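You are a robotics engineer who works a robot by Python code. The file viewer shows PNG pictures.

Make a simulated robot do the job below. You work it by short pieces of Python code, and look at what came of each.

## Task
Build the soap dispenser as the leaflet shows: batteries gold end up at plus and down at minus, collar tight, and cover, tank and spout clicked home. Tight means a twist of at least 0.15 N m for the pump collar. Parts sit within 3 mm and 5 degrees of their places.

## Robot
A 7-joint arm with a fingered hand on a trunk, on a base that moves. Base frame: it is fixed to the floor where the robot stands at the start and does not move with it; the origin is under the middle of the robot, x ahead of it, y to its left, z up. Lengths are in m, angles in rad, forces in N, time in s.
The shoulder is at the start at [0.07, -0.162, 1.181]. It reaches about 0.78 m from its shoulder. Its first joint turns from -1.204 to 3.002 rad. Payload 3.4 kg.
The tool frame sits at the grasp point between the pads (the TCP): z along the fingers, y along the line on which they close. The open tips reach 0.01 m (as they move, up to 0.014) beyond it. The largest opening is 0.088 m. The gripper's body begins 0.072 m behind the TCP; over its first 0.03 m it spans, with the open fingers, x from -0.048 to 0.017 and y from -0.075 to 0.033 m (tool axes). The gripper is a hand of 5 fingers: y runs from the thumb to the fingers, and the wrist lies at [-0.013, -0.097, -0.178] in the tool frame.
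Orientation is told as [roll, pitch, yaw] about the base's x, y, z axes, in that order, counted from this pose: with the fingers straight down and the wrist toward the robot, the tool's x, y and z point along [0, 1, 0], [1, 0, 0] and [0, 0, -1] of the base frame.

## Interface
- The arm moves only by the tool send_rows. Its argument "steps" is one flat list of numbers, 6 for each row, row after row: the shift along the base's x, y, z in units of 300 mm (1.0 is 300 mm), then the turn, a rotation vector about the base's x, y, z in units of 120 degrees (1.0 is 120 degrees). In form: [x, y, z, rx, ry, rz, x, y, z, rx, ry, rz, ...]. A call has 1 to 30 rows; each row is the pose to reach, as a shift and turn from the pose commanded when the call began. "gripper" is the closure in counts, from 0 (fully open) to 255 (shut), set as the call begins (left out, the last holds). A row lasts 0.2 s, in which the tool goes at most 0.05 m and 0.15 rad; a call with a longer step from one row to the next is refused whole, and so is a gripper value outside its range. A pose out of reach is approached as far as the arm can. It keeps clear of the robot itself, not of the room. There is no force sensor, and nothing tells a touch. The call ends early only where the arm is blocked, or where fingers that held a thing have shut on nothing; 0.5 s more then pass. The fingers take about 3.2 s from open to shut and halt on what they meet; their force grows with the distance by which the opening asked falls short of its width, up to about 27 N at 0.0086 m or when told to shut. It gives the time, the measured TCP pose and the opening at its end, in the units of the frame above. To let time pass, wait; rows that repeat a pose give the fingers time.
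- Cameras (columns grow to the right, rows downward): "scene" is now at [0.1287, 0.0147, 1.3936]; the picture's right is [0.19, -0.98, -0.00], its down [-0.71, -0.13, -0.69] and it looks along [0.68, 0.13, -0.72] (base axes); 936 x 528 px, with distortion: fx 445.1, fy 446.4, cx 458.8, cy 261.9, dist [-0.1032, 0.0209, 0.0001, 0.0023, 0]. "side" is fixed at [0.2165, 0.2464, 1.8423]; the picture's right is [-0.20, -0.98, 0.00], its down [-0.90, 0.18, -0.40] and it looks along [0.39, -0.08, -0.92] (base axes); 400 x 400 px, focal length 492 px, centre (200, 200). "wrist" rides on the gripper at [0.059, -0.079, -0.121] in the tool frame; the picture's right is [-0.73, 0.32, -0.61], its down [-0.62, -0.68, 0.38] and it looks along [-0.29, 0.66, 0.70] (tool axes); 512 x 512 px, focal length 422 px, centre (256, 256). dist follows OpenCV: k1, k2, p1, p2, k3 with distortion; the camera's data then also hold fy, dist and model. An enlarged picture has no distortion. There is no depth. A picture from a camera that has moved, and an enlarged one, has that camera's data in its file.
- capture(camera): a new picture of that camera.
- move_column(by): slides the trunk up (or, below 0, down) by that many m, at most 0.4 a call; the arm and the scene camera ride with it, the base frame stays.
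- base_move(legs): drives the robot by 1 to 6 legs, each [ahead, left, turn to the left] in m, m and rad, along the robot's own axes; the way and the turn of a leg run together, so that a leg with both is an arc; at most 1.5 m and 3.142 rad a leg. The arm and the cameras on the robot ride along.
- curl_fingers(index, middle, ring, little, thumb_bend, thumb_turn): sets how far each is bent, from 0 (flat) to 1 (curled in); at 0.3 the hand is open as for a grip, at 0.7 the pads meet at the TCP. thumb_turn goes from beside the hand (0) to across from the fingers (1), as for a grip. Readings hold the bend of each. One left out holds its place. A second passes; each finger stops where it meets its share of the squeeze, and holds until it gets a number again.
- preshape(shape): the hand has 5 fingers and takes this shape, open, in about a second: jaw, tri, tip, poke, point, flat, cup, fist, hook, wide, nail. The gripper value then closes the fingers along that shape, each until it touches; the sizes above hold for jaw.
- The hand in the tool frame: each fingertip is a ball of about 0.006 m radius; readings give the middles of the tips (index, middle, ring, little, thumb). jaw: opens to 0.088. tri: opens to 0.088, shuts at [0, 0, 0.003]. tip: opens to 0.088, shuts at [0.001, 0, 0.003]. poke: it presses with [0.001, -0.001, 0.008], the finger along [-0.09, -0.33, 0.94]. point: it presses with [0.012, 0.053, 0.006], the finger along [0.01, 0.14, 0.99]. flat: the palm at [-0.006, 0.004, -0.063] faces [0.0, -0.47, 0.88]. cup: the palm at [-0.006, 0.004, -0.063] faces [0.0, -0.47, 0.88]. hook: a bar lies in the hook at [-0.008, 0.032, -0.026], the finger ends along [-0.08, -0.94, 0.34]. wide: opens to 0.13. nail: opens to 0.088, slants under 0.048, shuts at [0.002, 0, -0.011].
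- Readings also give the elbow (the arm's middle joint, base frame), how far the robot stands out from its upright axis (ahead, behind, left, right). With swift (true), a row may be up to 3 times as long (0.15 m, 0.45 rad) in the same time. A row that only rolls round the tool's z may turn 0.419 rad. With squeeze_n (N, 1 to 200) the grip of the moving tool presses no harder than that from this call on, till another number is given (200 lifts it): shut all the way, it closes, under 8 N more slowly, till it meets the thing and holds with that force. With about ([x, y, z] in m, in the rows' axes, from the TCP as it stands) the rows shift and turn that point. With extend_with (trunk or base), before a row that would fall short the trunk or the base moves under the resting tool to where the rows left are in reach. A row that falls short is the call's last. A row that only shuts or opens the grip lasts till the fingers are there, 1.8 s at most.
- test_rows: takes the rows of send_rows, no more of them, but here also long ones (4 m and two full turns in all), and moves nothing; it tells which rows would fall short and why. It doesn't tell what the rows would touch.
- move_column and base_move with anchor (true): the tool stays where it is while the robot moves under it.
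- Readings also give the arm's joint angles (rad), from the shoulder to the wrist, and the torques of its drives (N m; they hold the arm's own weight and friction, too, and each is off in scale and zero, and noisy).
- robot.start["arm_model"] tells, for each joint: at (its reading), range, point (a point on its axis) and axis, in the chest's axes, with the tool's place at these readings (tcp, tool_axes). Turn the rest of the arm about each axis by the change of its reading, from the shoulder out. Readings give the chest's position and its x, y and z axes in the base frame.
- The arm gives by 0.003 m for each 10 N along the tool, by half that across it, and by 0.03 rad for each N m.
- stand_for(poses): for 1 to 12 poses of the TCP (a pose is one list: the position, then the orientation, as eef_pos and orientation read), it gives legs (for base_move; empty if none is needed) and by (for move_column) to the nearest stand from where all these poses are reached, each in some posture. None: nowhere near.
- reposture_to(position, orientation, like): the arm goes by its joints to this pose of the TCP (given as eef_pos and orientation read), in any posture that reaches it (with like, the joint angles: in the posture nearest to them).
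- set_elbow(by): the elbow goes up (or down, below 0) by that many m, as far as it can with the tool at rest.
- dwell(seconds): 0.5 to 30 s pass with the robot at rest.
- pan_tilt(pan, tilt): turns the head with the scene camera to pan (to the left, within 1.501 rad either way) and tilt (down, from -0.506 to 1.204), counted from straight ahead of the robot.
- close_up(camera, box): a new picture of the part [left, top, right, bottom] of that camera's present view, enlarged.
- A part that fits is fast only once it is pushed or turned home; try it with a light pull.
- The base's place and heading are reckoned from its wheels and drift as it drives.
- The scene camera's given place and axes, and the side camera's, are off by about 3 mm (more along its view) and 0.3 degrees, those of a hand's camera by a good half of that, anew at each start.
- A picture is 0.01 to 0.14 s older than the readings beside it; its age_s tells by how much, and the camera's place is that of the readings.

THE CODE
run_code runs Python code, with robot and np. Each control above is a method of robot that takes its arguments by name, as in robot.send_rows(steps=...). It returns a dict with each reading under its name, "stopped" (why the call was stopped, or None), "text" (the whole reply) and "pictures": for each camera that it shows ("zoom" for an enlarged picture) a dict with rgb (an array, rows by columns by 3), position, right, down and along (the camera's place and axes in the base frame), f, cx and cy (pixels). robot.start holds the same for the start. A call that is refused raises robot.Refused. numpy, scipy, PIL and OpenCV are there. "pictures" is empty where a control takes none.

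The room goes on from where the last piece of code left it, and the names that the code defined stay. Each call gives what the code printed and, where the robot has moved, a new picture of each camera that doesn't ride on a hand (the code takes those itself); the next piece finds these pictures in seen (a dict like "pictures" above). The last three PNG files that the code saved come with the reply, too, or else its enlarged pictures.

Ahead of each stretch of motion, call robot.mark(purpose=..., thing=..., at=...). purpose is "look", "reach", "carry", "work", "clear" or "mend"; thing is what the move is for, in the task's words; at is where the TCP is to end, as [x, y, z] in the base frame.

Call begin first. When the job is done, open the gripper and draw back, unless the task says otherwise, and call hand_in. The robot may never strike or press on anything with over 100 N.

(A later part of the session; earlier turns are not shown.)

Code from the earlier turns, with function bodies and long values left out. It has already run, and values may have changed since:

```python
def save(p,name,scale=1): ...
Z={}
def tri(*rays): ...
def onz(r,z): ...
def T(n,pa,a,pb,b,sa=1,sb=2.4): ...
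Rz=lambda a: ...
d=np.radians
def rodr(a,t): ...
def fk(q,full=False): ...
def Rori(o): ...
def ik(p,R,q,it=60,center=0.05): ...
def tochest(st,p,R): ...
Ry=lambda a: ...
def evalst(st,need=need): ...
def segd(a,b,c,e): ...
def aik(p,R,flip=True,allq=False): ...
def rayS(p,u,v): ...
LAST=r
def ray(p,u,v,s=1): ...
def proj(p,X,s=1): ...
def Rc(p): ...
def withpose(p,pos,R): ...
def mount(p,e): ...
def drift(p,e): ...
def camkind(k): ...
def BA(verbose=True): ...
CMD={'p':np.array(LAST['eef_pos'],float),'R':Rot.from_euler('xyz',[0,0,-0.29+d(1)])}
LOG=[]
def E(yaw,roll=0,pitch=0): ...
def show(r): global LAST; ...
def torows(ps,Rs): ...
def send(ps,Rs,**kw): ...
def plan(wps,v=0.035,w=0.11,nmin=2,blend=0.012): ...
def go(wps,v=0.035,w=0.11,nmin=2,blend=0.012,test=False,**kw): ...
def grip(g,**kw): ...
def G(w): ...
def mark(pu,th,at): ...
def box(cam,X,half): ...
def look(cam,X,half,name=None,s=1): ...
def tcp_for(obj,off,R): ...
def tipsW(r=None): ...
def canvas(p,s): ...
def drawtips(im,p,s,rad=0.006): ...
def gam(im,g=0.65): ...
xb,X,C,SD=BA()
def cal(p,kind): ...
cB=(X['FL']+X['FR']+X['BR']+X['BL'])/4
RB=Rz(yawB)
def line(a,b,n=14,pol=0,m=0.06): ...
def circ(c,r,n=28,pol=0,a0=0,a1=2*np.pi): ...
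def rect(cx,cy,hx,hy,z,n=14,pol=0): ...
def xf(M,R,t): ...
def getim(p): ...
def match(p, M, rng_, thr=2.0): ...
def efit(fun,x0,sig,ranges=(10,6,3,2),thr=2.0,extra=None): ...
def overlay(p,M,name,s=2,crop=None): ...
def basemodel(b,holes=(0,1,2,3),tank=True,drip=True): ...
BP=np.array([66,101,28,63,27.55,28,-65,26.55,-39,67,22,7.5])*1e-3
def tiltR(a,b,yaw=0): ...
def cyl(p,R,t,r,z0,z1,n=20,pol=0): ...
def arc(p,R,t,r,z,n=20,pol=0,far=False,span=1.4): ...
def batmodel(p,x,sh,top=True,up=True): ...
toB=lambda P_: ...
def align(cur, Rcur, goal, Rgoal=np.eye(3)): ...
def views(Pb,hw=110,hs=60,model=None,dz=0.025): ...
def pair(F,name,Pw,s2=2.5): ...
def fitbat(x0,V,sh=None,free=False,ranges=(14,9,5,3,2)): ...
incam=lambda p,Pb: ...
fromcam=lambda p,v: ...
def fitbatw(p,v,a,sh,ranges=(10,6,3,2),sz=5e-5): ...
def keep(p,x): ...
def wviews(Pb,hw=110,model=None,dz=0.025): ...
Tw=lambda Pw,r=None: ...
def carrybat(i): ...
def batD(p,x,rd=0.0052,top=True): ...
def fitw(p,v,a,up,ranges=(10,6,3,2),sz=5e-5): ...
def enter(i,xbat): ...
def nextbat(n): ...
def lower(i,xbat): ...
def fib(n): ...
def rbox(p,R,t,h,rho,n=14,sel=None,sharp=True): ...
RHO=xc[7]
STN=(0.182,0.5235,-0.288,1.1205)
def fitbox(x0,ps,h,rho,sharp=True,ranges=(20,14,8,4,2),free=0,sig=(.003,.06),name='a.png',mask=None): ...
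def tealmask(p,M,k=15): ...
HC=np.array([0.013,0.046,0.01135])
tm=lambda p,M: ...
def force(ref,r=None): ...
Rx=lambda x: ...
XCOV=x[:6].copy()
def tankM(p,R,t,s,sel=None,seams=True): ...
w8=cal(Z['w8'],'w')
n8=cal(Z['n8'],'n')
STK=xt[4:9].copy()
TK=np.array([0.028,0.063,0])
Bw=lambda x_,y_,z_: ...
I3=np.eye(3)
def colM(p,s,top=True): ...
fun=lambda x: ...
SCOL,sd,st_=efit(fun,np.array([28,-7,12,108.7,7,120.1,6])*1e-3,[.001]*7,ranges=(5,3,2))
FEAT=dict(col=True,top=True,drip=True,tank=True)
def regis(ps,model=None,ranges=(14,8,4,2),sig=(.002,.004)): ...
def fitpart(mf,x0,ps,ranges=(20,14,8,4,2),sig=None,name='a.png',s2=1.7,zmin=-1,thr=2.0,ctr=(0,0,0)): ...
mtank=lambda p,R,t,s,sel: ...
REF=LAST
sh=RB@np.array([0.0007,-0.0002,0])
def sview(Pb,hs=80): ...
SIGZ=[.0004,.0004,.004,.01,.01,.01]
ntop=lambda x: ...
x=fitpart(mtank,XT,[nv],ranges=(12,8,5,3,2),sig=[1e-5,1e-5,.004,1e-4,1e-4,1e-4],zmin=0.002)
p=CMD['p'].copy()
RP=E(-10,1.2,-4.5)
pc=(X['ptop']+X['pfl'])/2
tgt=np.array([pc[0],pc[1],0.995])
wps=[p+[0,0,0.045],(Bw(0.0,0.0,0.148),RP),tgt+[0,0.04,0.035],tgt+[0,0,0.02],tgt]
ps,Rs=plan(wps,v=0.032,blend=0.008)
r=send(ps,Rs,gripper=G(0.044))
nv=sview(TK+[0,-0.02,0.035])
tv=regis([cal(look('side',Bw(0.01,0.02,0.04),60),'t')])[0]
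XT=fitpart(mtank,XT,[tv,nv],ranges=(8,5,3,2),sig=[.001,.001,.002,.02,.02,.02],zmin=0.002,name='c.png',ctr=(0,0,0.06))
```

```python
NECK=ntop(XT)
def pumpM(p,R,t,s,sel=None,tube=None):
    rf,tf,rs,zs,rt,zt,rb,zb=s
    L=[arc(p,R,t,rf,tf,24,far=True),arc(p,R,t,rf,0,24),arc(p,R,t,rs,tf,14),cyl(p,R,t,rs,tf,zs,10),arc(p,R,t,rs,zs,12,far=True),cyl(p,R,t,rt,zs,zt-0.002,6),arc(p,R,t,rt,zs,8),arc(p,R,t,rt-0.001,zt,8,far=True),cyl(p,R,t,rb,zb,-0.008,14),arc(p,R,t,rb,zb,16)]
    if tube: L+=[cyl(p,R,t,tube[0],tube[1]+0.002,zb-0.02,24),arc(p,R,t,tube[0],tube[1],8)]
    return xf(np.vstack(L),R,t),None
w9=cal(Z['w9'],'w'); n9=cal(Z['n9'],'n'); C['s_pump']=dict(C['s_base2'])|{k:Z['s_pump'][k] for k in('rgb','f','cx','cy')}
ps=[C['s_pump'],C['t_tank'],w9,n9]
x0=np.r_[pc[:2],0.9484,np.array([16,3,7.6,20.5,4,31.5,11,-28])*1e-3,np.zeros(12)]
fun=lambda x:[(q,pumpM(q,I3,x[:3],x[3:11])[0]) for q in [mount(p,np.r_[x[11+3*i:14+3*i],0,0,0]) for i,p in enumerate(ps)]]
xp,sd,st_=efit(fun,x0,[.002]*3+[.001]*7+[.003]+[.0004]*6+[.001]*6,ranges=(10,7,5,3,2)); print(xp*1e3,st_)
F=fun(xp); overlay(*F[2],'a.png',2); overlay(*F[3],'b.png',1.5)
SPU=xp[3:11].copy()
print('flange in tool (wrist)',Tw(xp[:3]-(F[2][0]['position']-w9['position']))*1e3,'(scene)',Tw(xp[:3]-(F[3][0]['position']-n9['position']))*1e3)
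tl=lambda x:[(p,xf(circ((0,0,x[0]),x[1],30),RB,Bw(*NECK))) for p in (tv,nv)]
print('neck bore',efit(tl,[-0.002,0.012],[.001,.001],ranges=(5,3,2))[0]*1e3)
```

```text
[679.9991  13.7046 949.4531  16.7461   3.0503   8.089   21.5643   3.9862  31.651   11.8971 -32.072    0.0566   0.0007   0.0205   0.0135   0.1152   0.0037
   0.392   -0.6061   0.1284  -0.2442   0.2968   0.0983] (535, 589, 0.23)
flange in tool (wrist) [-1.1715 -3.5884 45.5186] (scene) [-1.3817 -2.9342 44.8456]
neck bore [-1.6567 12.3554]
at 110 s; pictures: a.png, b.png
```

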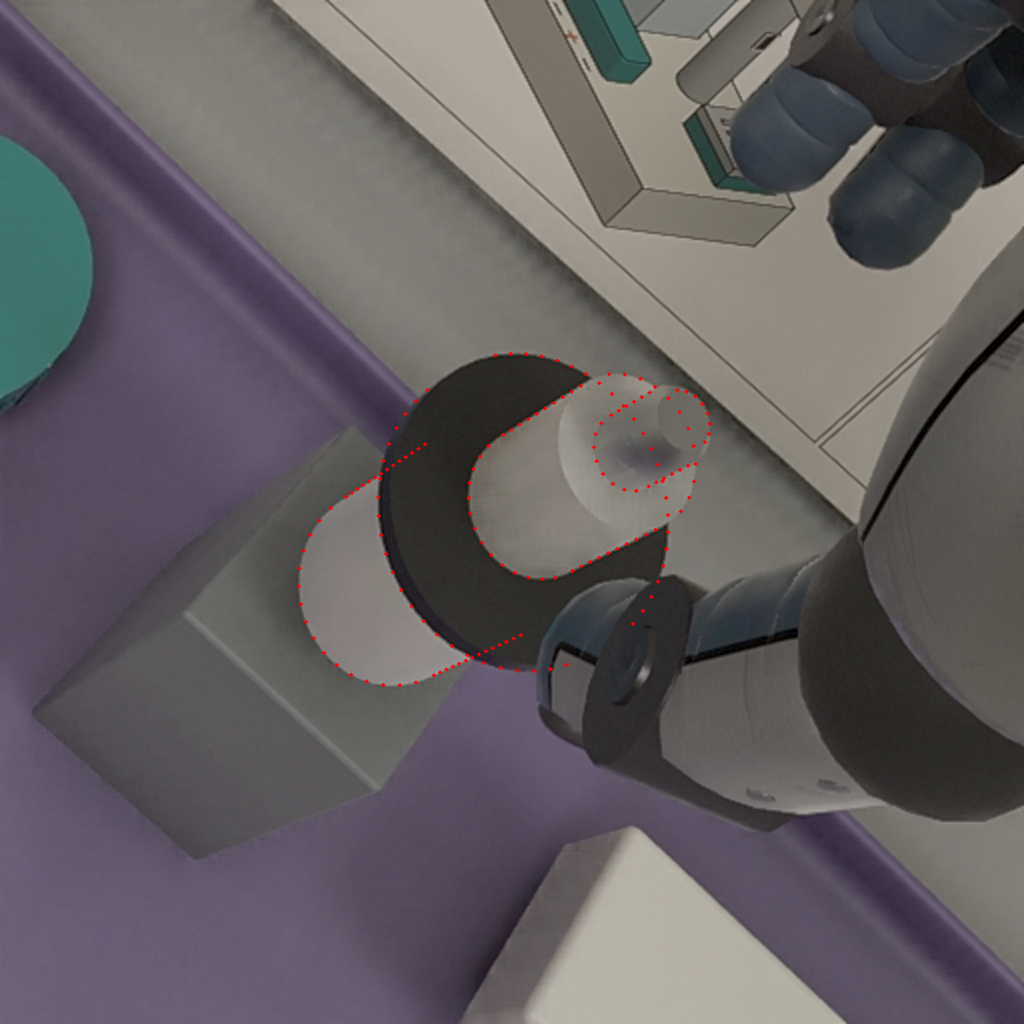

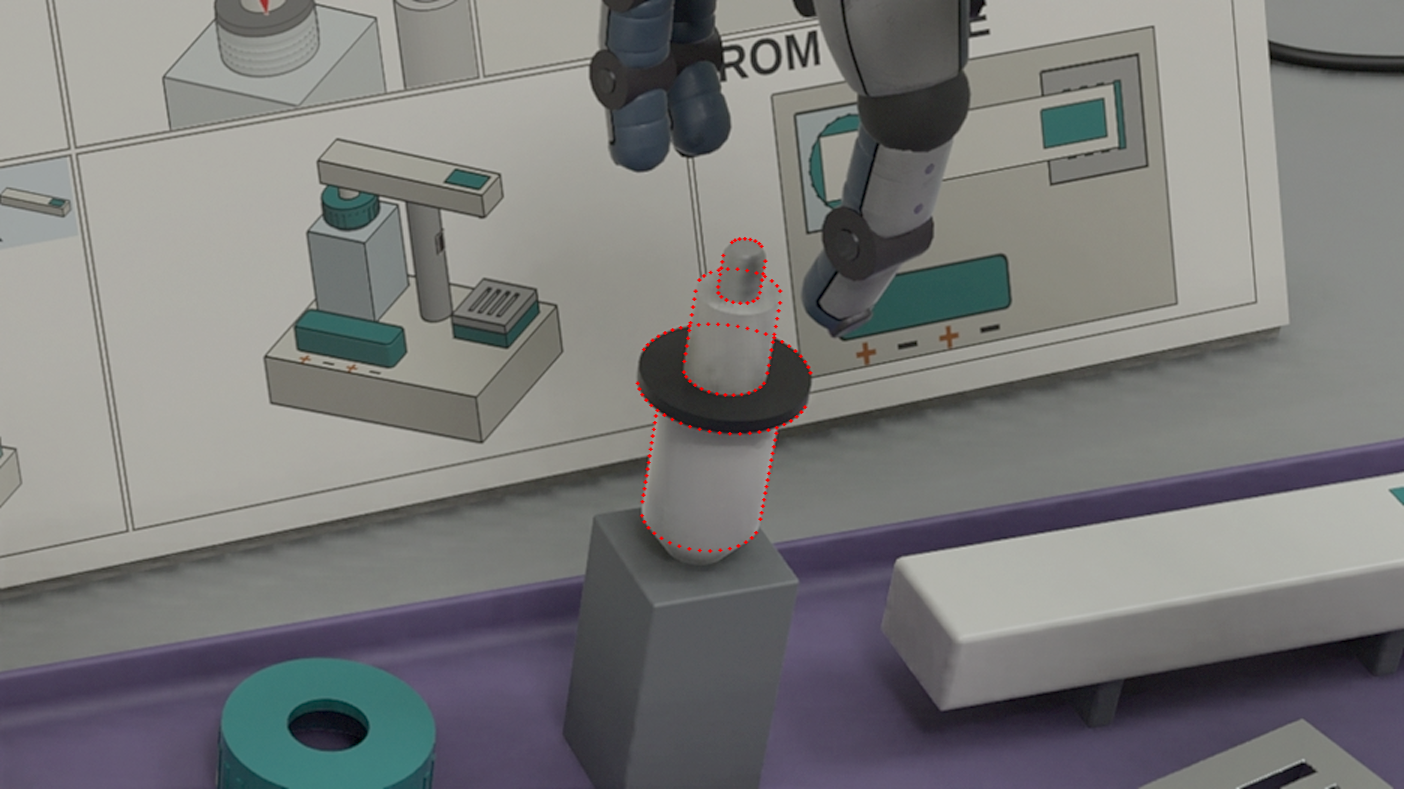

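```python
tgt=CMD['p']+np.r_[xp[:2]-np.array(LAST['eef_pos'][:2]),-0.0272]
mark('reach','pump',tgt)
r=go([tgt],v=0.012,gripper=G(0.030)); REF=r
r=grip(255,squeeze_n=9); print(r['fingertips']); force(REF)
assert 0.017<r['fingertips'][0][1]-r['fingertips'][4][1]<0.029
look('wrist',pc-[0,0,0.01],110,'c.png',1.6)
p=CMD['p'].copy(); tgt=Bw(*NECK)+[0.001,0,0.107+0.018]
mark('carry','pump',tgt)
ps0=[p+[0,0,z] for z in (0.004,0.014,0.03,0.048)]
p_=CMD['p']; CMD['p']=ps0[-1]
ps,Rs=plan([p+[0,0,0.125],Bw(-0.008,-0.04,0.218),Bw(-0.004,0.02,0.218),tgt+[0,0,0.006],tgt],v=0.028); CMD['p']=p_
ps=ps0+ps[1:]; Rs=[CMD['R']]*len(ps)
print(robot.test_rows(steps=torows(ps,Rs))['text'])
r=send(ps,Rs); print(r['fingertips'])
nv=sview(NECK+[0,-0.02,0.02],95); save(nv,'b.png',1.5)
wv=cal(robot.capture(camera='wrist')['pictures']['wrist'],'w'); save(wv,'a.png',2)
```

```text
t 111.4 stop None pos [0.6789, 0.0136, 0.9683] err mm [-2.   0.4  0.5] ori [  1.26  -4.3  -10.14] w 0.0309 
   q [1.876, 0.997, -2.014, 1.279, 1.686, -0.726, 0.175] tau [15.92, -2.42, 3.33, -0.57, 0.08, 0.66, -0.07] chest z 1.1204
t 113.0 stop None pos [0.679, 0.0137, 0.9683] err mm [-1.9  0.5  0.5] ori [  1.32  -4.3  -10.14] w 0.0093 
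   q [1.876, 0.997, -2.014, 1.278, 1.688, -0.726, 0.175] tau [16.39, -2.18, 3.6, -0.57, -0.01, 0.8, -0.08] chest z 1.1204
[[0.0062, 0.01, 0.0031], [-0.0067, 0.008, 0.0024], [-0.0213, -0.0058, -0.0514], [-0.0303, -0.0062, -0.0558], [0.0001, -0.0122, 0.0014]]
force on hand (dispenser axes) N [-0.4  0.2 -0.7]
every row is in reach
fingertips at the last pose, as now bent (base frame): [[0.719, 0.419, 1.097], [0.714, 0.406, 1.096], [0.694, 0.394, 1.148], [0.692, 0.386, 1.153], [0.696, 0.416, 1.096]]
t 117.9 stop None pos [0.7085, 0.4141, 1.0971] err mm [ 0.2  0.1 -1.1] ori [  1.32  -4.3  -10.14] w 0.0093 
   q [2.225, 0.279, -1.927, 1.679, 1.478, -1.119, 1.354] tau [15.99, 0.64, 2.81, -1.39, -0.6, 0.26, -0.05] chest z 1.1214
[[0.0062, 0.01, 0.0031], [-0.0067, 0.008, 0.0024], [-0.0217, -0.0039, -0.0548], [-0.0318, -0.0055, -0.0588], [0.0001, -0.0122, 0.0014]]
regis [-0.3  0.7  1.7  0.2 -0.3  0.4] (268, 283, 0.2)
at 118 s; pictures: scene, side, c.png, b.png, a.png
```

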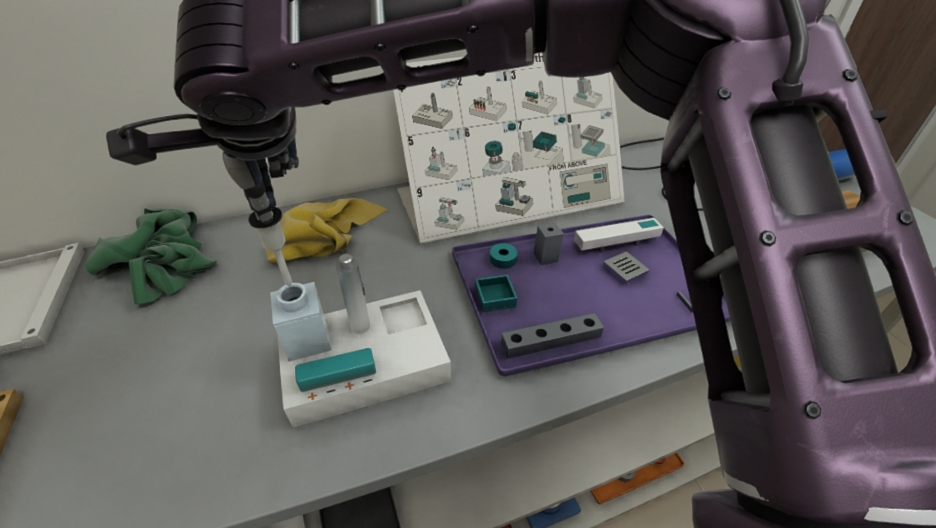

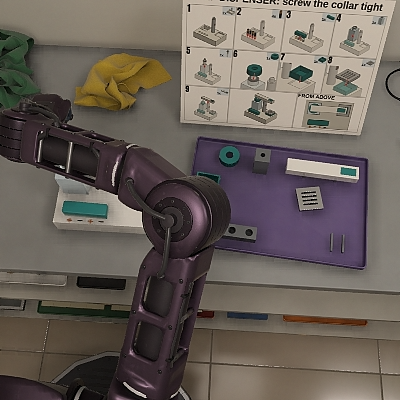

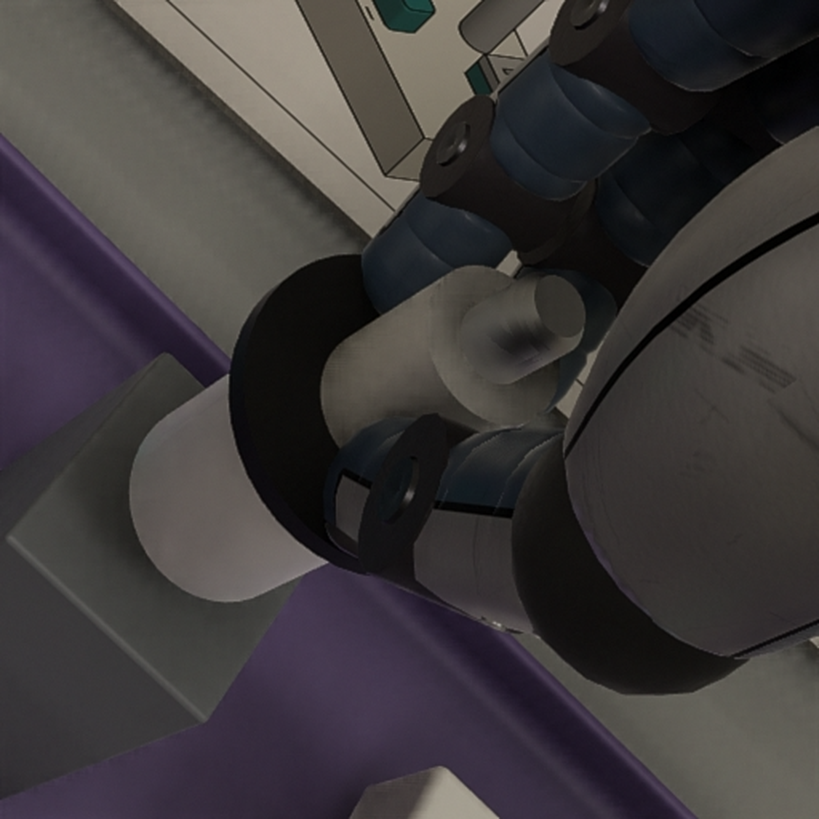

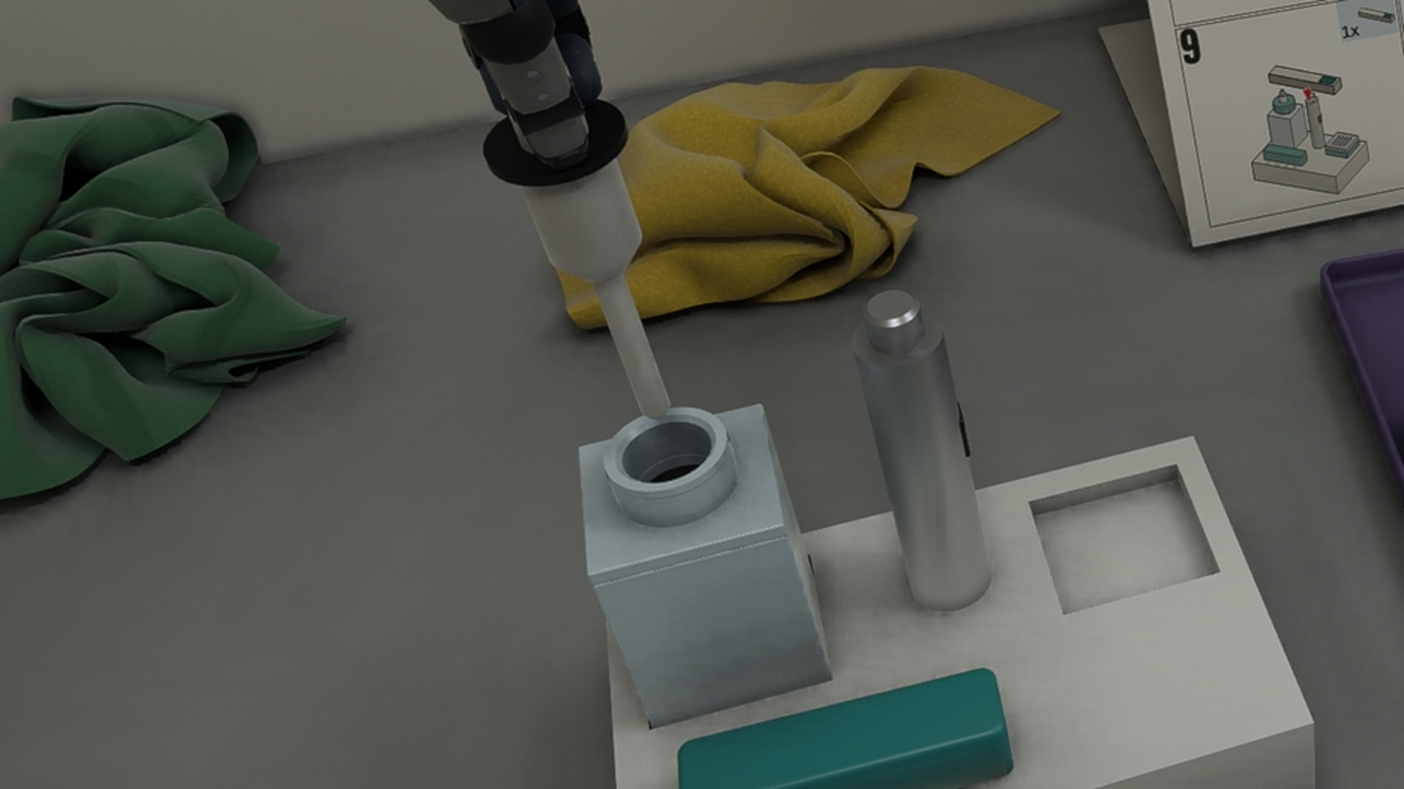

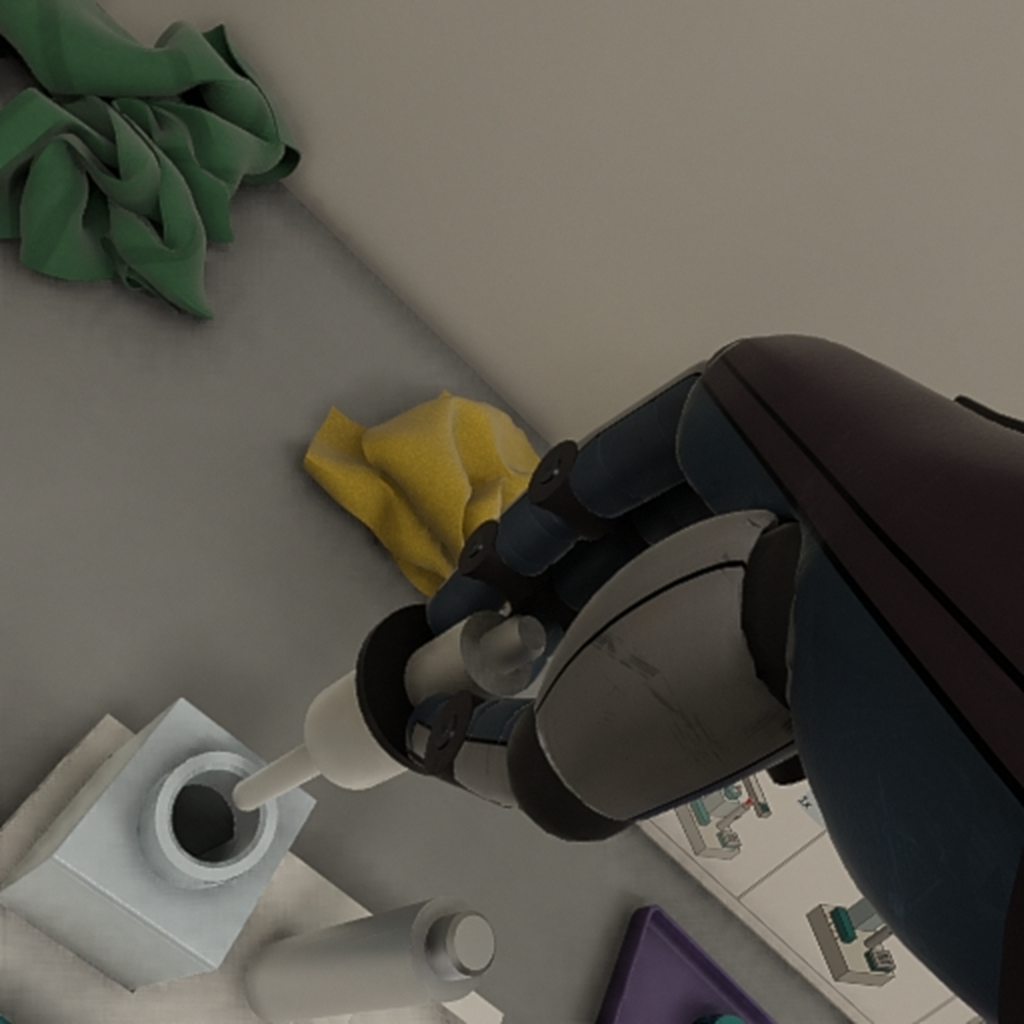

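```python
def hidden(p,M,boxes):
    o=toB(p['position']); Pb=(M[:,:3]-cB)@RB; dd=o-Pb; h=np.zeros(len(M),bool)
    for lo,hi in boxes:
        t0=(np.array(lo)*1e-3-Pb)/dd; t1=(np.array(hi)*1e-3-Pb)/dd
        a=np.minimum(t0,t1).max(1); b=np.maximum(t0,t1).min(1); h|=(b>a)&(a>0.004)
    return h
BOXT=((0.5,35.5,0),(55.5,90.5,71.5)); BOXC=((-52,-12,0),(-26,80,23)); BOXK=((16.5,-18.5,0),(39.5,4.5,119)); BOXN=((12,47,71),(44,79,87))
FEAT.update(tank=False,neck=True,occ=[])
def refmodel(p):
    A=xf(basemodel(BP,holes=(),drip=FEAT['drip'],tank=False),RB,cB); A=A[~hidden(p,A,[BOXT,BOXC,BOXK,BOXN]+FEAT['occ'])]
    B=colM(p,SCOL,FEAT['top']); B=B[~hidden(p,B,[BOXT,BOXN]+FEAT['occ'])]
    R=RB@Rx(XT); t=Bw(*XT[:3]); T_=rbox(p,R,t,np.array([STK[0],STK[0],STK[1]/2]),0.0004,20)[0]; T_=T_[(T_[:,2]>cB[2]+0.002)&~hidden(p,T_,[BOXN,BOXC]+FEAT['occ'])]
    L=[A,B,T_]
    if FEAT['neck']: L.append(xf(np.vstack([arc(p,R,t,STK[2],STK[3],20,far=True),arc(p,R,t,STK[2],STK[1],20)]),R,t))
    Cv=rbox(p,RB@Rx(XCOV),Bw(*XCOV[:3]),HC,RHO,12)[0]; L.append(Cv[Cv[:,2]>cB[2]+0.003])
    return np.vstack(L)
def regis(ps,model=None,ranges=(14,8,4,2),sig=(.002,.003)):
    M=refmodel(ps[0])
    x,sd,st_=efit(lambda x:[(mount(p,x),M) for p in ps],np.zeros(6),[sig[0]]*3+[sig[1]]*3,ranges)
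    print('regis',np.round(x*1e3,1),st_); return [mount(p,x) for p in ps]
V=wviews(NECK,hw=150,dz=0.05); nv=sview(NECK+[0,-0.02,0.02],95)
tb=toB(tri(ray(V[0],247,795,2),ray(nv,656,406,1.5))[0]); fl=toB(tri(ray(V[0],421,688,2),ray(nv,555,141,1.5))[0]); print(tb,fl)
mp=lambda p,R,t,s,sel:pumpM(p,R,t,SPU,tube=tuple(s) if len(s) else None)
dd=(fl-tb)/np.linalg.norm(fl-tb)
x=fitpart(mp,np.r_[fl-[0,0,0.0015],-dd[1],dd[0],0,0.004,tb[2]-fl[2]+0.0015],[V[1],nv],ranges=(12,8,5,3,2),sig=[.003]*3+[.05,.05,1e-6,.001,.003],ctr=(0,0,-0.06)); print(NECK*1e3)
```

```text
regis [-0.4  0.8  1.5  0.5 -0.8  0.9] (413, 453, 0.28)
regis [ 0.1  0.7  1.7  0.2 -0.9  0.4] (383, 400, 0.23)
[0.031  0.062  0.0999] [0.0291 0.0642 0.1925]
pos [ 29.9   62.99 191.82] deg [-0.53 -0.59 -0.  ] shape [  4.13 -91.2 ] sd [0.05 0.02 0.07 0.5  1.15 0.  ] (310, 353, 0.31)
[28.0516 62.8962 86.4259]
at 118 s; pictures: a.png
```

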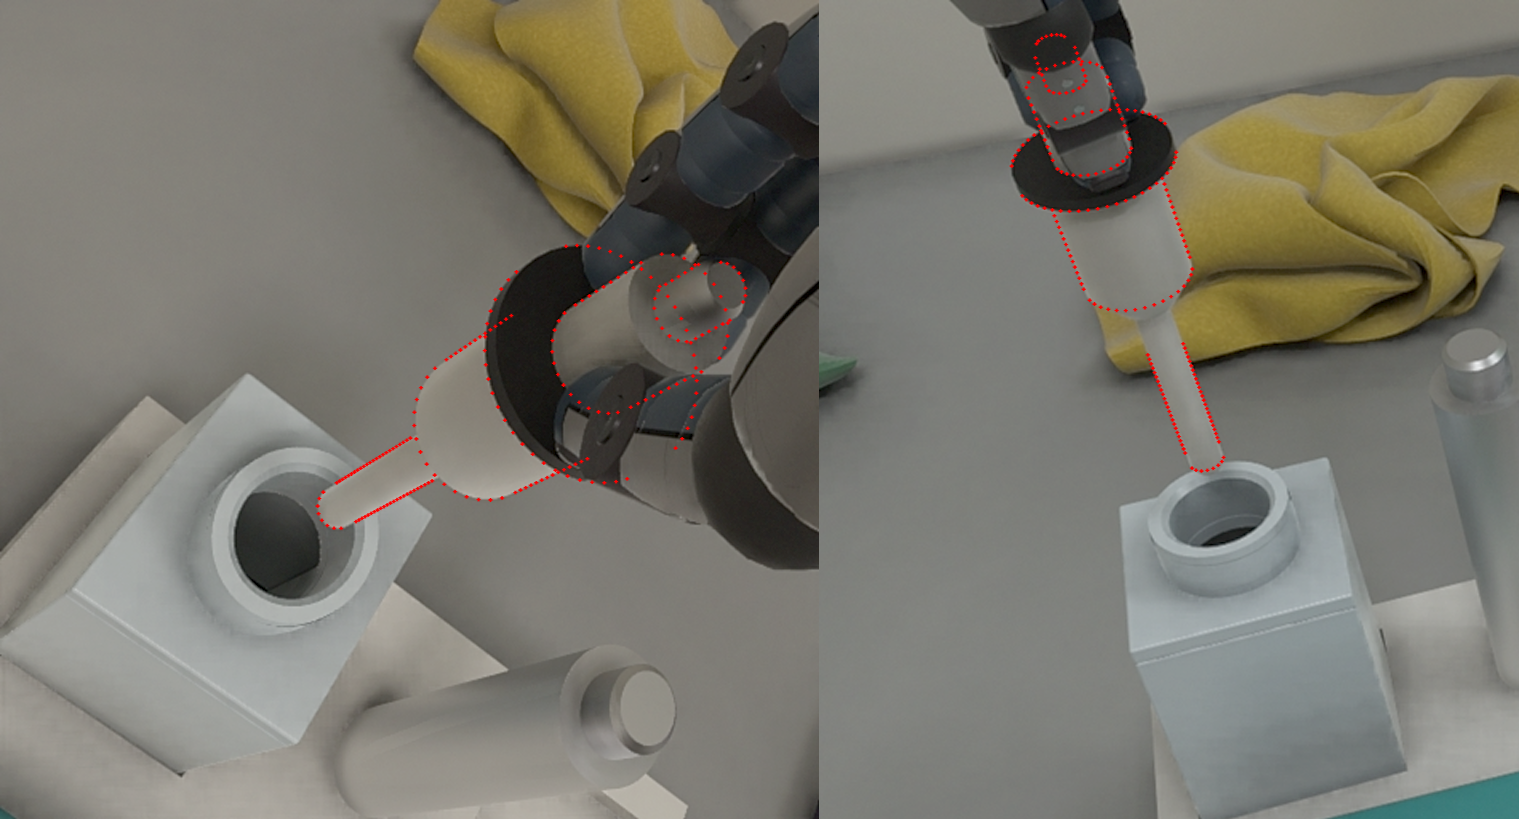

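```python
Rtk=tiltR(XT[3],XT[4])
t1=align(x[:3],Rx(x),NECK+[0,0,0.085],Rtk); t2=align(x[:3],Rx(x),NECK+[0,0,0.027],Rtk)
mark('carry','pump',t2[0]); r=go([t1,t2],v=0.014,blend=0); print(r['fingertips'])
V=wviews(NECK,hw=150,dz=0.01); nv=sview(NECK+[0,-0.02,-0.01],80)
x=fitpart(mp,np.r_[NECK+[0,0,0.027],0,0,0],[V[1],nv],ranges=(12,8,5,3,2),sig=[.003]*3+[.05,.05,1e-6],zmin=NECK[2])
```

```text
t 119.9 stop None pos [0.7054, 0.4144, 1.02] err mm [-1.3  0.3  0.2] ori [  1.43  -4.01 -10.2 ] w 0.0083 
   q [2.115, 0.271, -2.016, 1.784, 1.285, -1.045, 1.546] tau [16.59, 0.64, 2.97, -1.33, -0.57, 0.11, -0.03] chest z 1.121
[[0.0077, 0.0078, 0.0033], [-0.0067, 0.008, 0.0024], [-0.0217, -0.0039, -0.0548], [-0.0318, -0.0055, -0.0588], [-0.001, -0.0131, 0.0016]]
regis [-1.2  1.4  1.6  1.8 -2.1  0.5] (372, 435, 0.3)
regis [-0.   0.8  1.6  0.3 -0.7  0.3] (380, 398, 0.25)
pos [ 27.45  63.49 114.62] deg [ 0.32 -0.92  0.  ] shape [] sd [0.07 0.03 0.1  1.53 2.9  0.  ] (178, 207, 0.39)
at 120 s; pictures: scene, side, a.png
```

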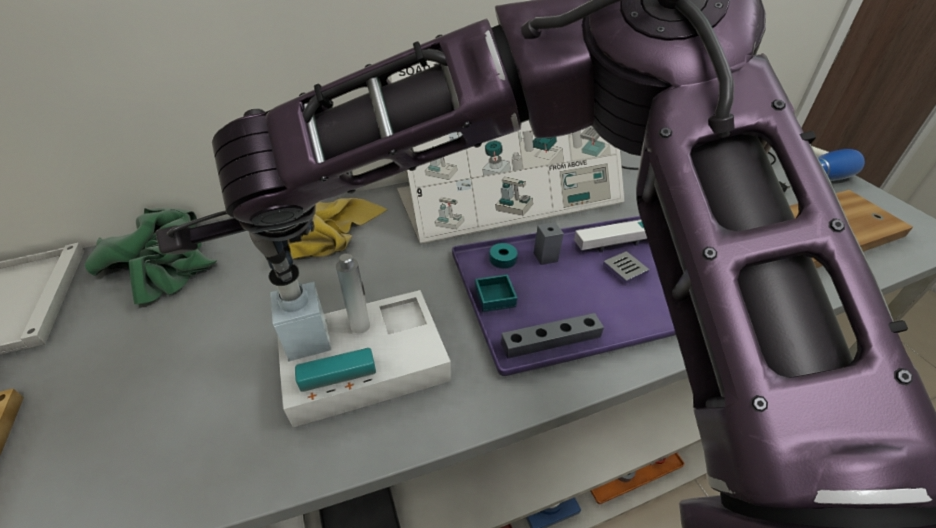

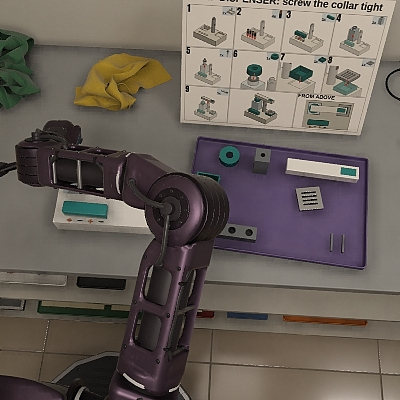

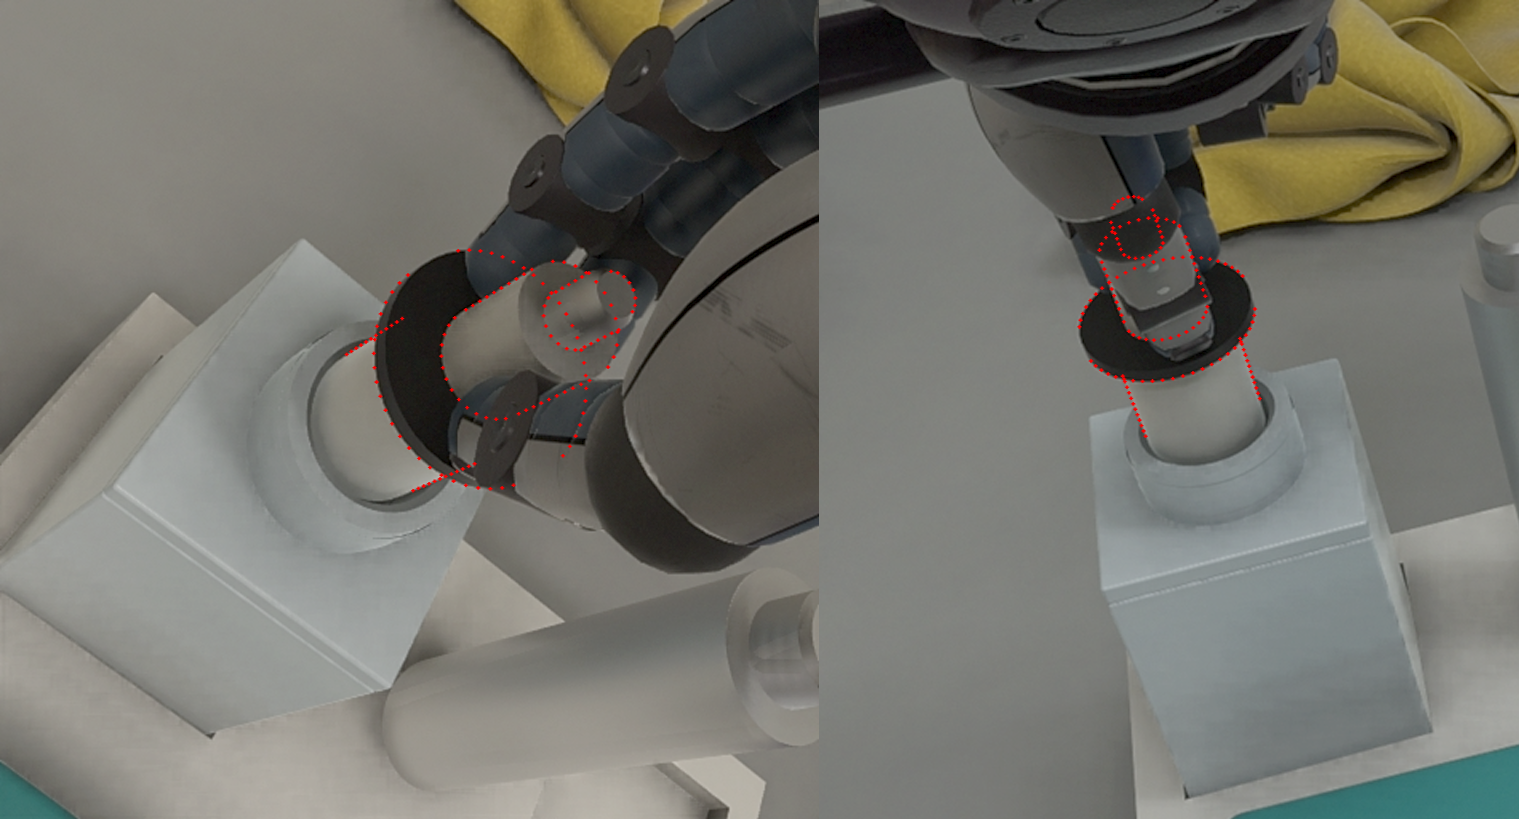

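```python
REF=LAST
t1=align(x[:3],Rx(x),NECK+[0,0,0.02],Rtk); t2=align(x[:3],Rx(x),NECK+[0,0,-0.0012],Rtk)
mark('carry','pump',t2[0]); r=go([t1,t2],v=0.007,blend=0); print(r['fingertips']); force(REF)
FEAT.update(neck=False,occ=[((12,47,86),(44,79,90)),((21,56,86),(35,70,117))])
V=wviews(NECK,hw=150,dz=0.0); nv=sview(NECK+[0,-0.02,-0.02],80)
x=fitpart(mp,np.r_[NECK+[0,0,0.0],0,0,0],[V[1],nv],ranges=(12,8,5,3,2),sig=[.003]*3+[.05,.05,1e-6],zmin=NECK[2]-0.002)
def collarM(p,R,t,s,sel=None,hole=True):
    ro,H,ri,rr=s
    L=[circ((0,0,H),ro,48),arc(p,R,t,rr,0,24)]
    if hole: L.append(circ((0,0,H),ri,24))
    return xf(np.vstack(L),R,t),None
ps=[C['t_tray'],C['n_tray'],C['w2'],w8,n8]
x0=np.r_[X['collar'][:2],0.8504,np.array([23,16.3,8.9,23.3])*1e-3,np.zeros(15)]
fun=lambda x:[(q,collarM(q,I3,x[:3],x[3:7])[0]) for q in [mount(p,np.r_[x[7+3*i:10+3*i],0,0,0]) for i,p in enumerate(ps)]]
xk,sd,st_=efit(fun,x0,[.002]*3+[.001]*4+[.0004]*9+[.001]*6,ranges=(8,5,3,2)); print(xk*1e3,st_); SCO=xk[3:7].copy()
overlay(*fun(xk)[4],'b.png',3,(300,500,1000,1050))
for yy in range(-75,135,15):
    a=aik(*tochest(STN,Bw(*NECK)+[0,0,0.005],Rori([0,0,d(yy)]))); b=aik(*tochest(STN,xk[:3]+[0,0,0.014],Rori([0,0,d(yy)])))
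    print(yy,a and (round(a[0],2),np.round(a[1],2)),b and (round(b[0],2),np.round(b[1],2)))
```

```text
t 121.2 stop None pos [0.7065, 0.4121, 0.9924] err mm [-1.1 -1.3  1.9] ori [  1.32  -2.58 -10.14] w 0.0074 
   q [2.056, 0.264, -2.035, 1.78, 1.236, -1.031, 1.571] tau [14.69, 0.89, 2.27, -1.14, -0.21, 0.04, -0.06] chest z 1.1211
[[0.0081, 0.0089, 0.0031], [-0.0067, 0.008, 0.0024], [-0.0217, -0.0039, -0.0548], [-0.0318, -0.0055, -0.0588], [0.0001, -0.0128, 0.0027]]
force on hand (dispenser axes) N [0.2 0.2 2.7]
regis [-0.6  0.7  1.6  1.4 -2.  -0.5] (274, 318, 0.29)
regis [-0.1  0.6  1.7 -0.  -0.7  0.1] (358, 373, 0.24)
pos [28.23 63.19 86.21] deg [0.17 0.05 0.  ] shape [] sd [0.09 0.04 0.11 3.   3.49 0.  ] (132, 158, 0.36)
[717.2974  76.3366 849.5199  22.5833  16.7666   8.5923  22.6899   0.0098  -0.0518  -0.0028   0.1183   0.0001  -0.0081  -0.0105  -0.0028  -0.1067  -0.3801
  -0.3424   0.2326  -0.1485   0.1116   0.0792] (480, 480, 0.2)
-75 (np.float64(0.09), array([ 2.19, -0.28, -2.44,  1.27,  2.04, -1.33,  2.19])) (np.float64(0.26), array([ 1.75,  0.46, -2.31,  1.1 ,  1.34, -1.13,  1.81]))
-60 (np.float64(0.17), array([ 2.23, -0.2 , -2.4 ,  1.43,  1.88, -1.19,  2.09])) (np.float64(0.36), array([ 1.71,  0.59, -2.17,  1.22,  1.16, -1.05,  1.62]))
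-45 (np.float64(0.26), array([ 2.21, -0.08, -2.31,  1.56,  1.66, -1.12,  2.  ])) (np.float64(0.45), array([ 1.7 ,  0.68, -2.12,  1.28,  1.12, -0.92,  1.38]))
-30 (np.float64(0.34), array([ 2.17,  0.05, -2.22,  1.66,  1.47, -1.06,  1.85])) (np.float64(0.59), array([ 1.61,  0.77, -1.94,  1.29,  1.13, -0.82,  1.03]))
-15 (np.float64(0.42), array([ 2.11,  0.17, -2.14,  1.72,  1.34, -1.  ,  1.63])) (np.float64(0.7), array([ 1.57,  0.81, -1.86,  1.24,  1.31, -0.71,  0.59]))
0 (np.float64(0.49), array([ 2.02,  0.28, -2.05,  1.74,  1.29, -0.92,  1.33])) (np.float64(0.73), array([ 1.51,  0.82, -1.78,  1.14,  1.62, -0.68,  0.04]))
15 (np.float64(0.55), array([ 1.99,  0.35, -2.01,  1.72,  1.38, -0.79,  0.98])) (np.float64(0.67), array([ 1.52,  0.77, -1.81,  0.97,  2.02, -0.74, -0.54]))
30 (np.float64(0.63), array([ 1.87,  0.42, -1.87,  1.66,  1.53, -0.79,  0.52])) (np.float64(0.42), array([ 1.54,  0.67, -1.94,  0.72,  2.43, -0.91, -1.07]))
45 (np.float64(0.67), array([ 1.87,  0.41, -1.89,  1.56,  1.84, -0.74,  0.01])) None
60 (np.float64(0.61), array([ 1.85,  0.38, -1.89,  1.43,  2.15, -0.81, -0.5 ])) None
75 (np.float64(0.44), array([ 1.82,  0.33, -1.88,  1.27,  2.36, -0.97, -0.9 ])) None
90 (np.float64(0.25), array([ 1.82,  0.23, -1.95,  1.08,  2.56, -1.16, -1.27])) None
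105 (np.float64(0.03), array([ 1.83,  0.1 , -2.08,  0.85,  2.75, -1.38, -1.6 ])) None
120 (np.float64(-0.24), array([ 1.83, -0.11, -2.45,  0.54,  3.09, -1.65, -1.97])) None
at 121 s; pictures: scene, side, a.png, b.png
```

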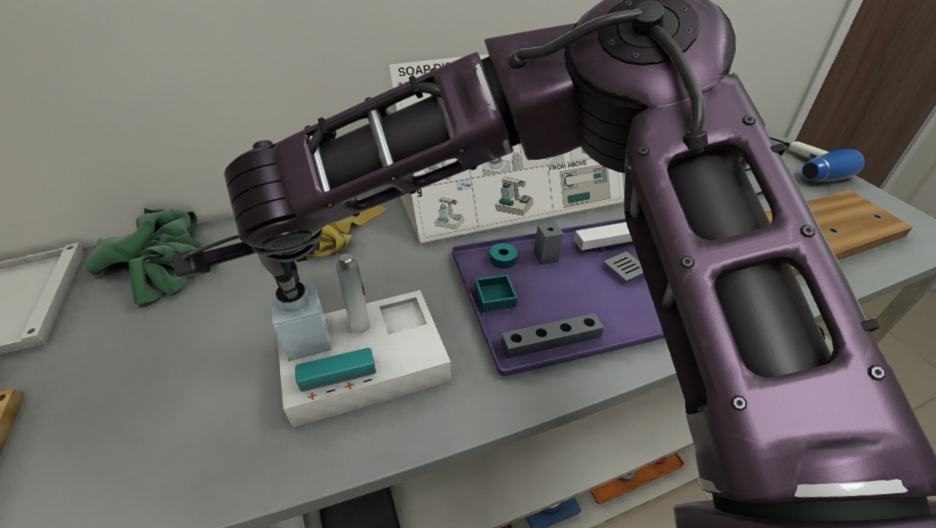

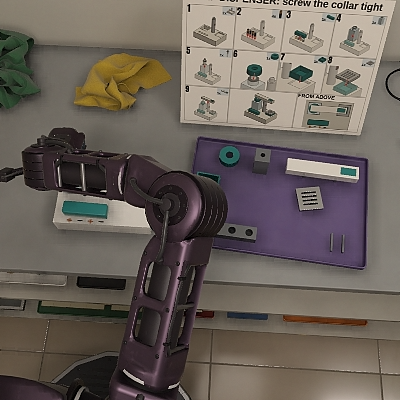

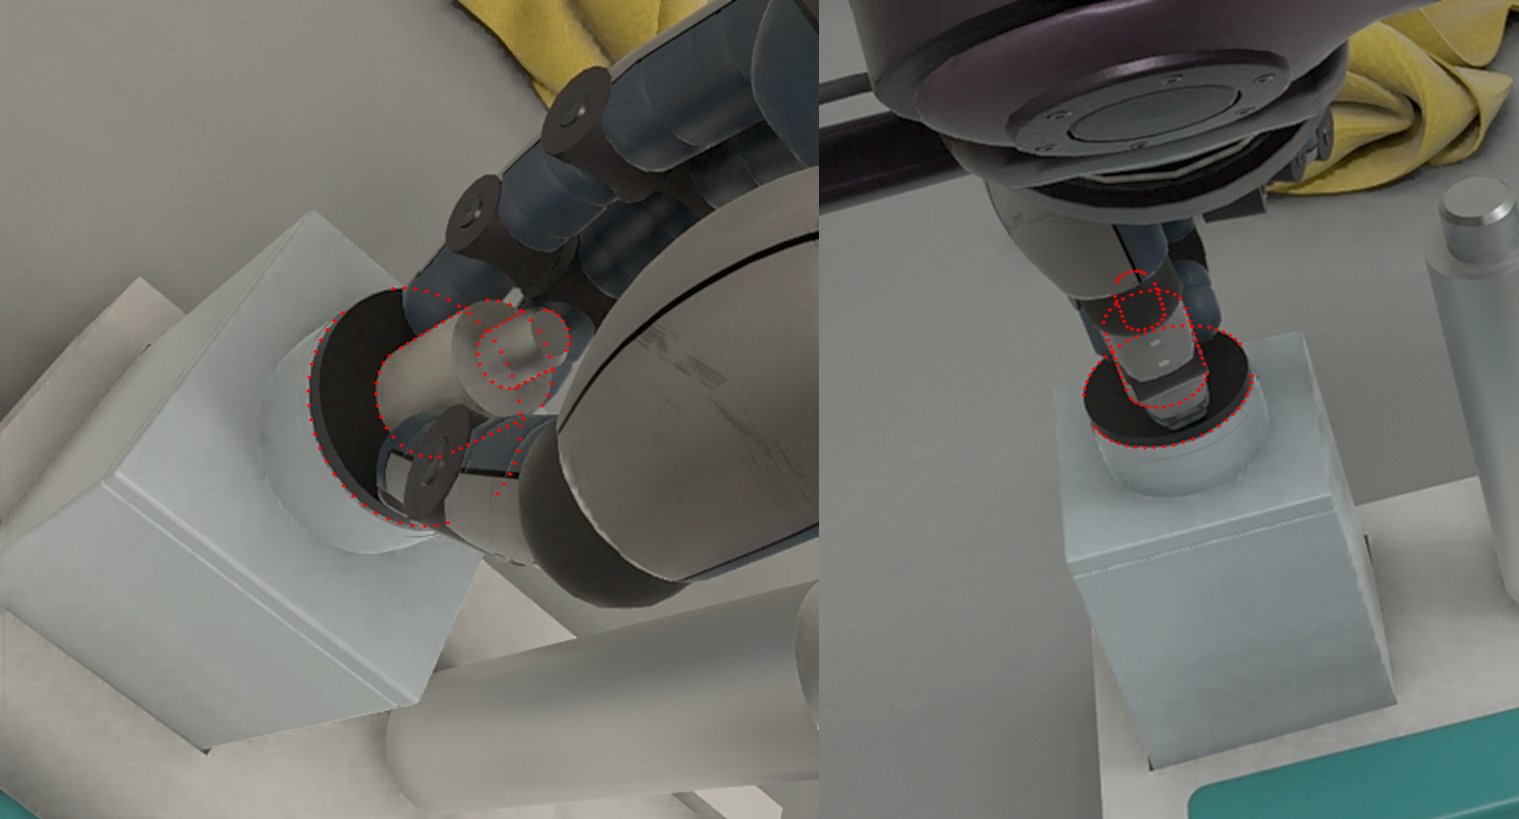

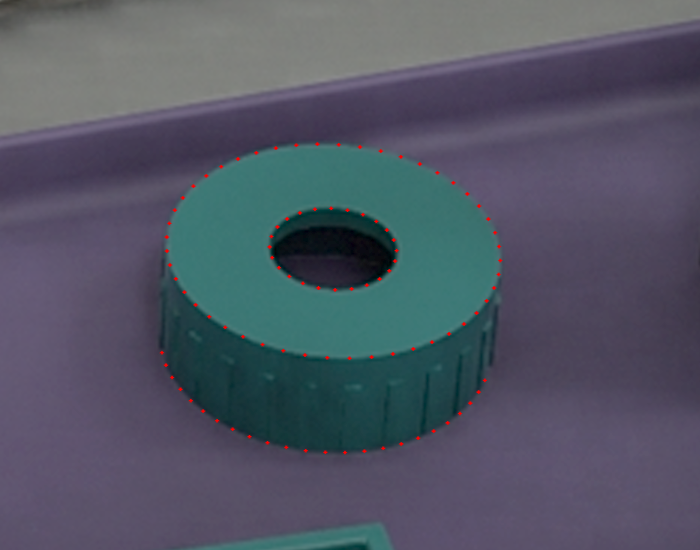

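```python
XPU=x.copy()
r9=[l for l in LOG if abs(l['time']-110.1)<0.05][0]
print('thumb IP',Tw(tri(ray(n9,847,243,1.5),ray(w9,630,665,2))[0],r9)*1e3,'MCP',Tw(tri(ray(n9,914,105,1.5),ray(w9,925,690,2))[0],r9)*1e3)
p=CMD['p'].copy()
mark('clear','pump',p+[0,0,0.05]); r=grip(G(0.040))
RK=E(10,0,-1); tgt=tcp_for(np.r_[xk[:2],0.886],[0.0005,0,0],RK)
mark('reach','collar',tgt)
wps=[p+[0,0,0.042],(Bw(0.02,-0.03,0.148),E(-5,0,-1)),(tgt+[-0.003,0.04,0.09],RK),tgt+[0,0,0.05],tgt]
ps,Rs=plan(wps,v=0.03,blend=0.007)
print([np.round(toB(q)*1e3) for q in ps[:8]]); print(robot.test_rows(steps=torows(ps,Rs))['text'])
r=send(ps,Rs,gripper=G(0.057)); print(r['fingertips'])
wv=cal(look('wrist',xk[:3]+[0,0,0.015],150),'w'); nv=cal(look('scene',xk[:3]+[0,0,0.025],55),'n')
fun=lambda x:[(p,collarM(p,I3,x[3*i:3*i+3],SCO)[0]) for i,p in enumerate((wv,nv))]
xx,sd,st_=efit(fun,np.r_[xk[:3],xk[:3]],[.002,.002,.001]*2,ranges=(14,8,5,3,2)); print(xx*1e3,st_,Tw(xx[:3])*1e3,Tw(xx[3:])*1e3)
overlay(*fun(xx)[0],'a.png',2); overlay(*fun(xx)[1],'b.png',1.5)
```

```text
thumb IP [  6.5196 -34.6216 -12.2634] MCP [  3.855  -38.9744 -43.4931]
t 122.6 stop None pos [0.7079, 0.4139, 0.9899] err mm [ 0.3  0.5 -0.6] ori [  1.43  -2.64 -10.26] w 0.0403 
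   q [2.054, 0.262, -2.037, 1.778, 1.234, -1.031, 1.573] tau [17.61, 0.66, 2.93, -1.14, -0.48, 0.03, -0.1] chest z 1.121
[array([ 28.,  62., 113.]), array([ 28.,  62., 137.]), array([ 26.,  40., 146.]), array([ 24.,   9., 147.]), array([ 21., -22., 148.]), array([ 29., -50., 142.]), array([ 42., -77., 134.]), array([  55., -104.,  126.])]
every row is in reach
fingertips at the last pose, as now bent (base frame): [[0.741, 0.088, 0.883], [0.743, 0.074, 0.884], [0.713, 0.054, 0.933], [0.714, 0.044, 0.939], [0.69, 0.072, 0.884]]
t 126.7 stop None pos [0.7175, 0.0756, 0.8857] err mm [ 0.1 -0.2 -0.3] ori [ 0.   -1.2   9.91] w 0.0565 
   q [1.63, 0.813, -1.927, 1.094, 1.963, -0.668, -0.333] tau [19.05, -0.23, 3.06, -0.37, 0.19, 0.51, -0.04] chest z 1.12
[[0.0067, 0.0343, 0.0042], [-0.0075, 0.0334, 0.0027], [-0.0213, -0.0062, -0.0463], [-0.0297, -0.0073, -0.0521], [-0.0004, -0.0347, 0.0024]]
[716.7207  76.7671 850.2197 717.286   76.0765 849.6046] (181, 184, 0.27) [ 1.2838 -1.3117 35.4606] [ 0.5062 -0.8867 36.0847]
at 127 s; pictures: scene, side, a.png, b.png
```

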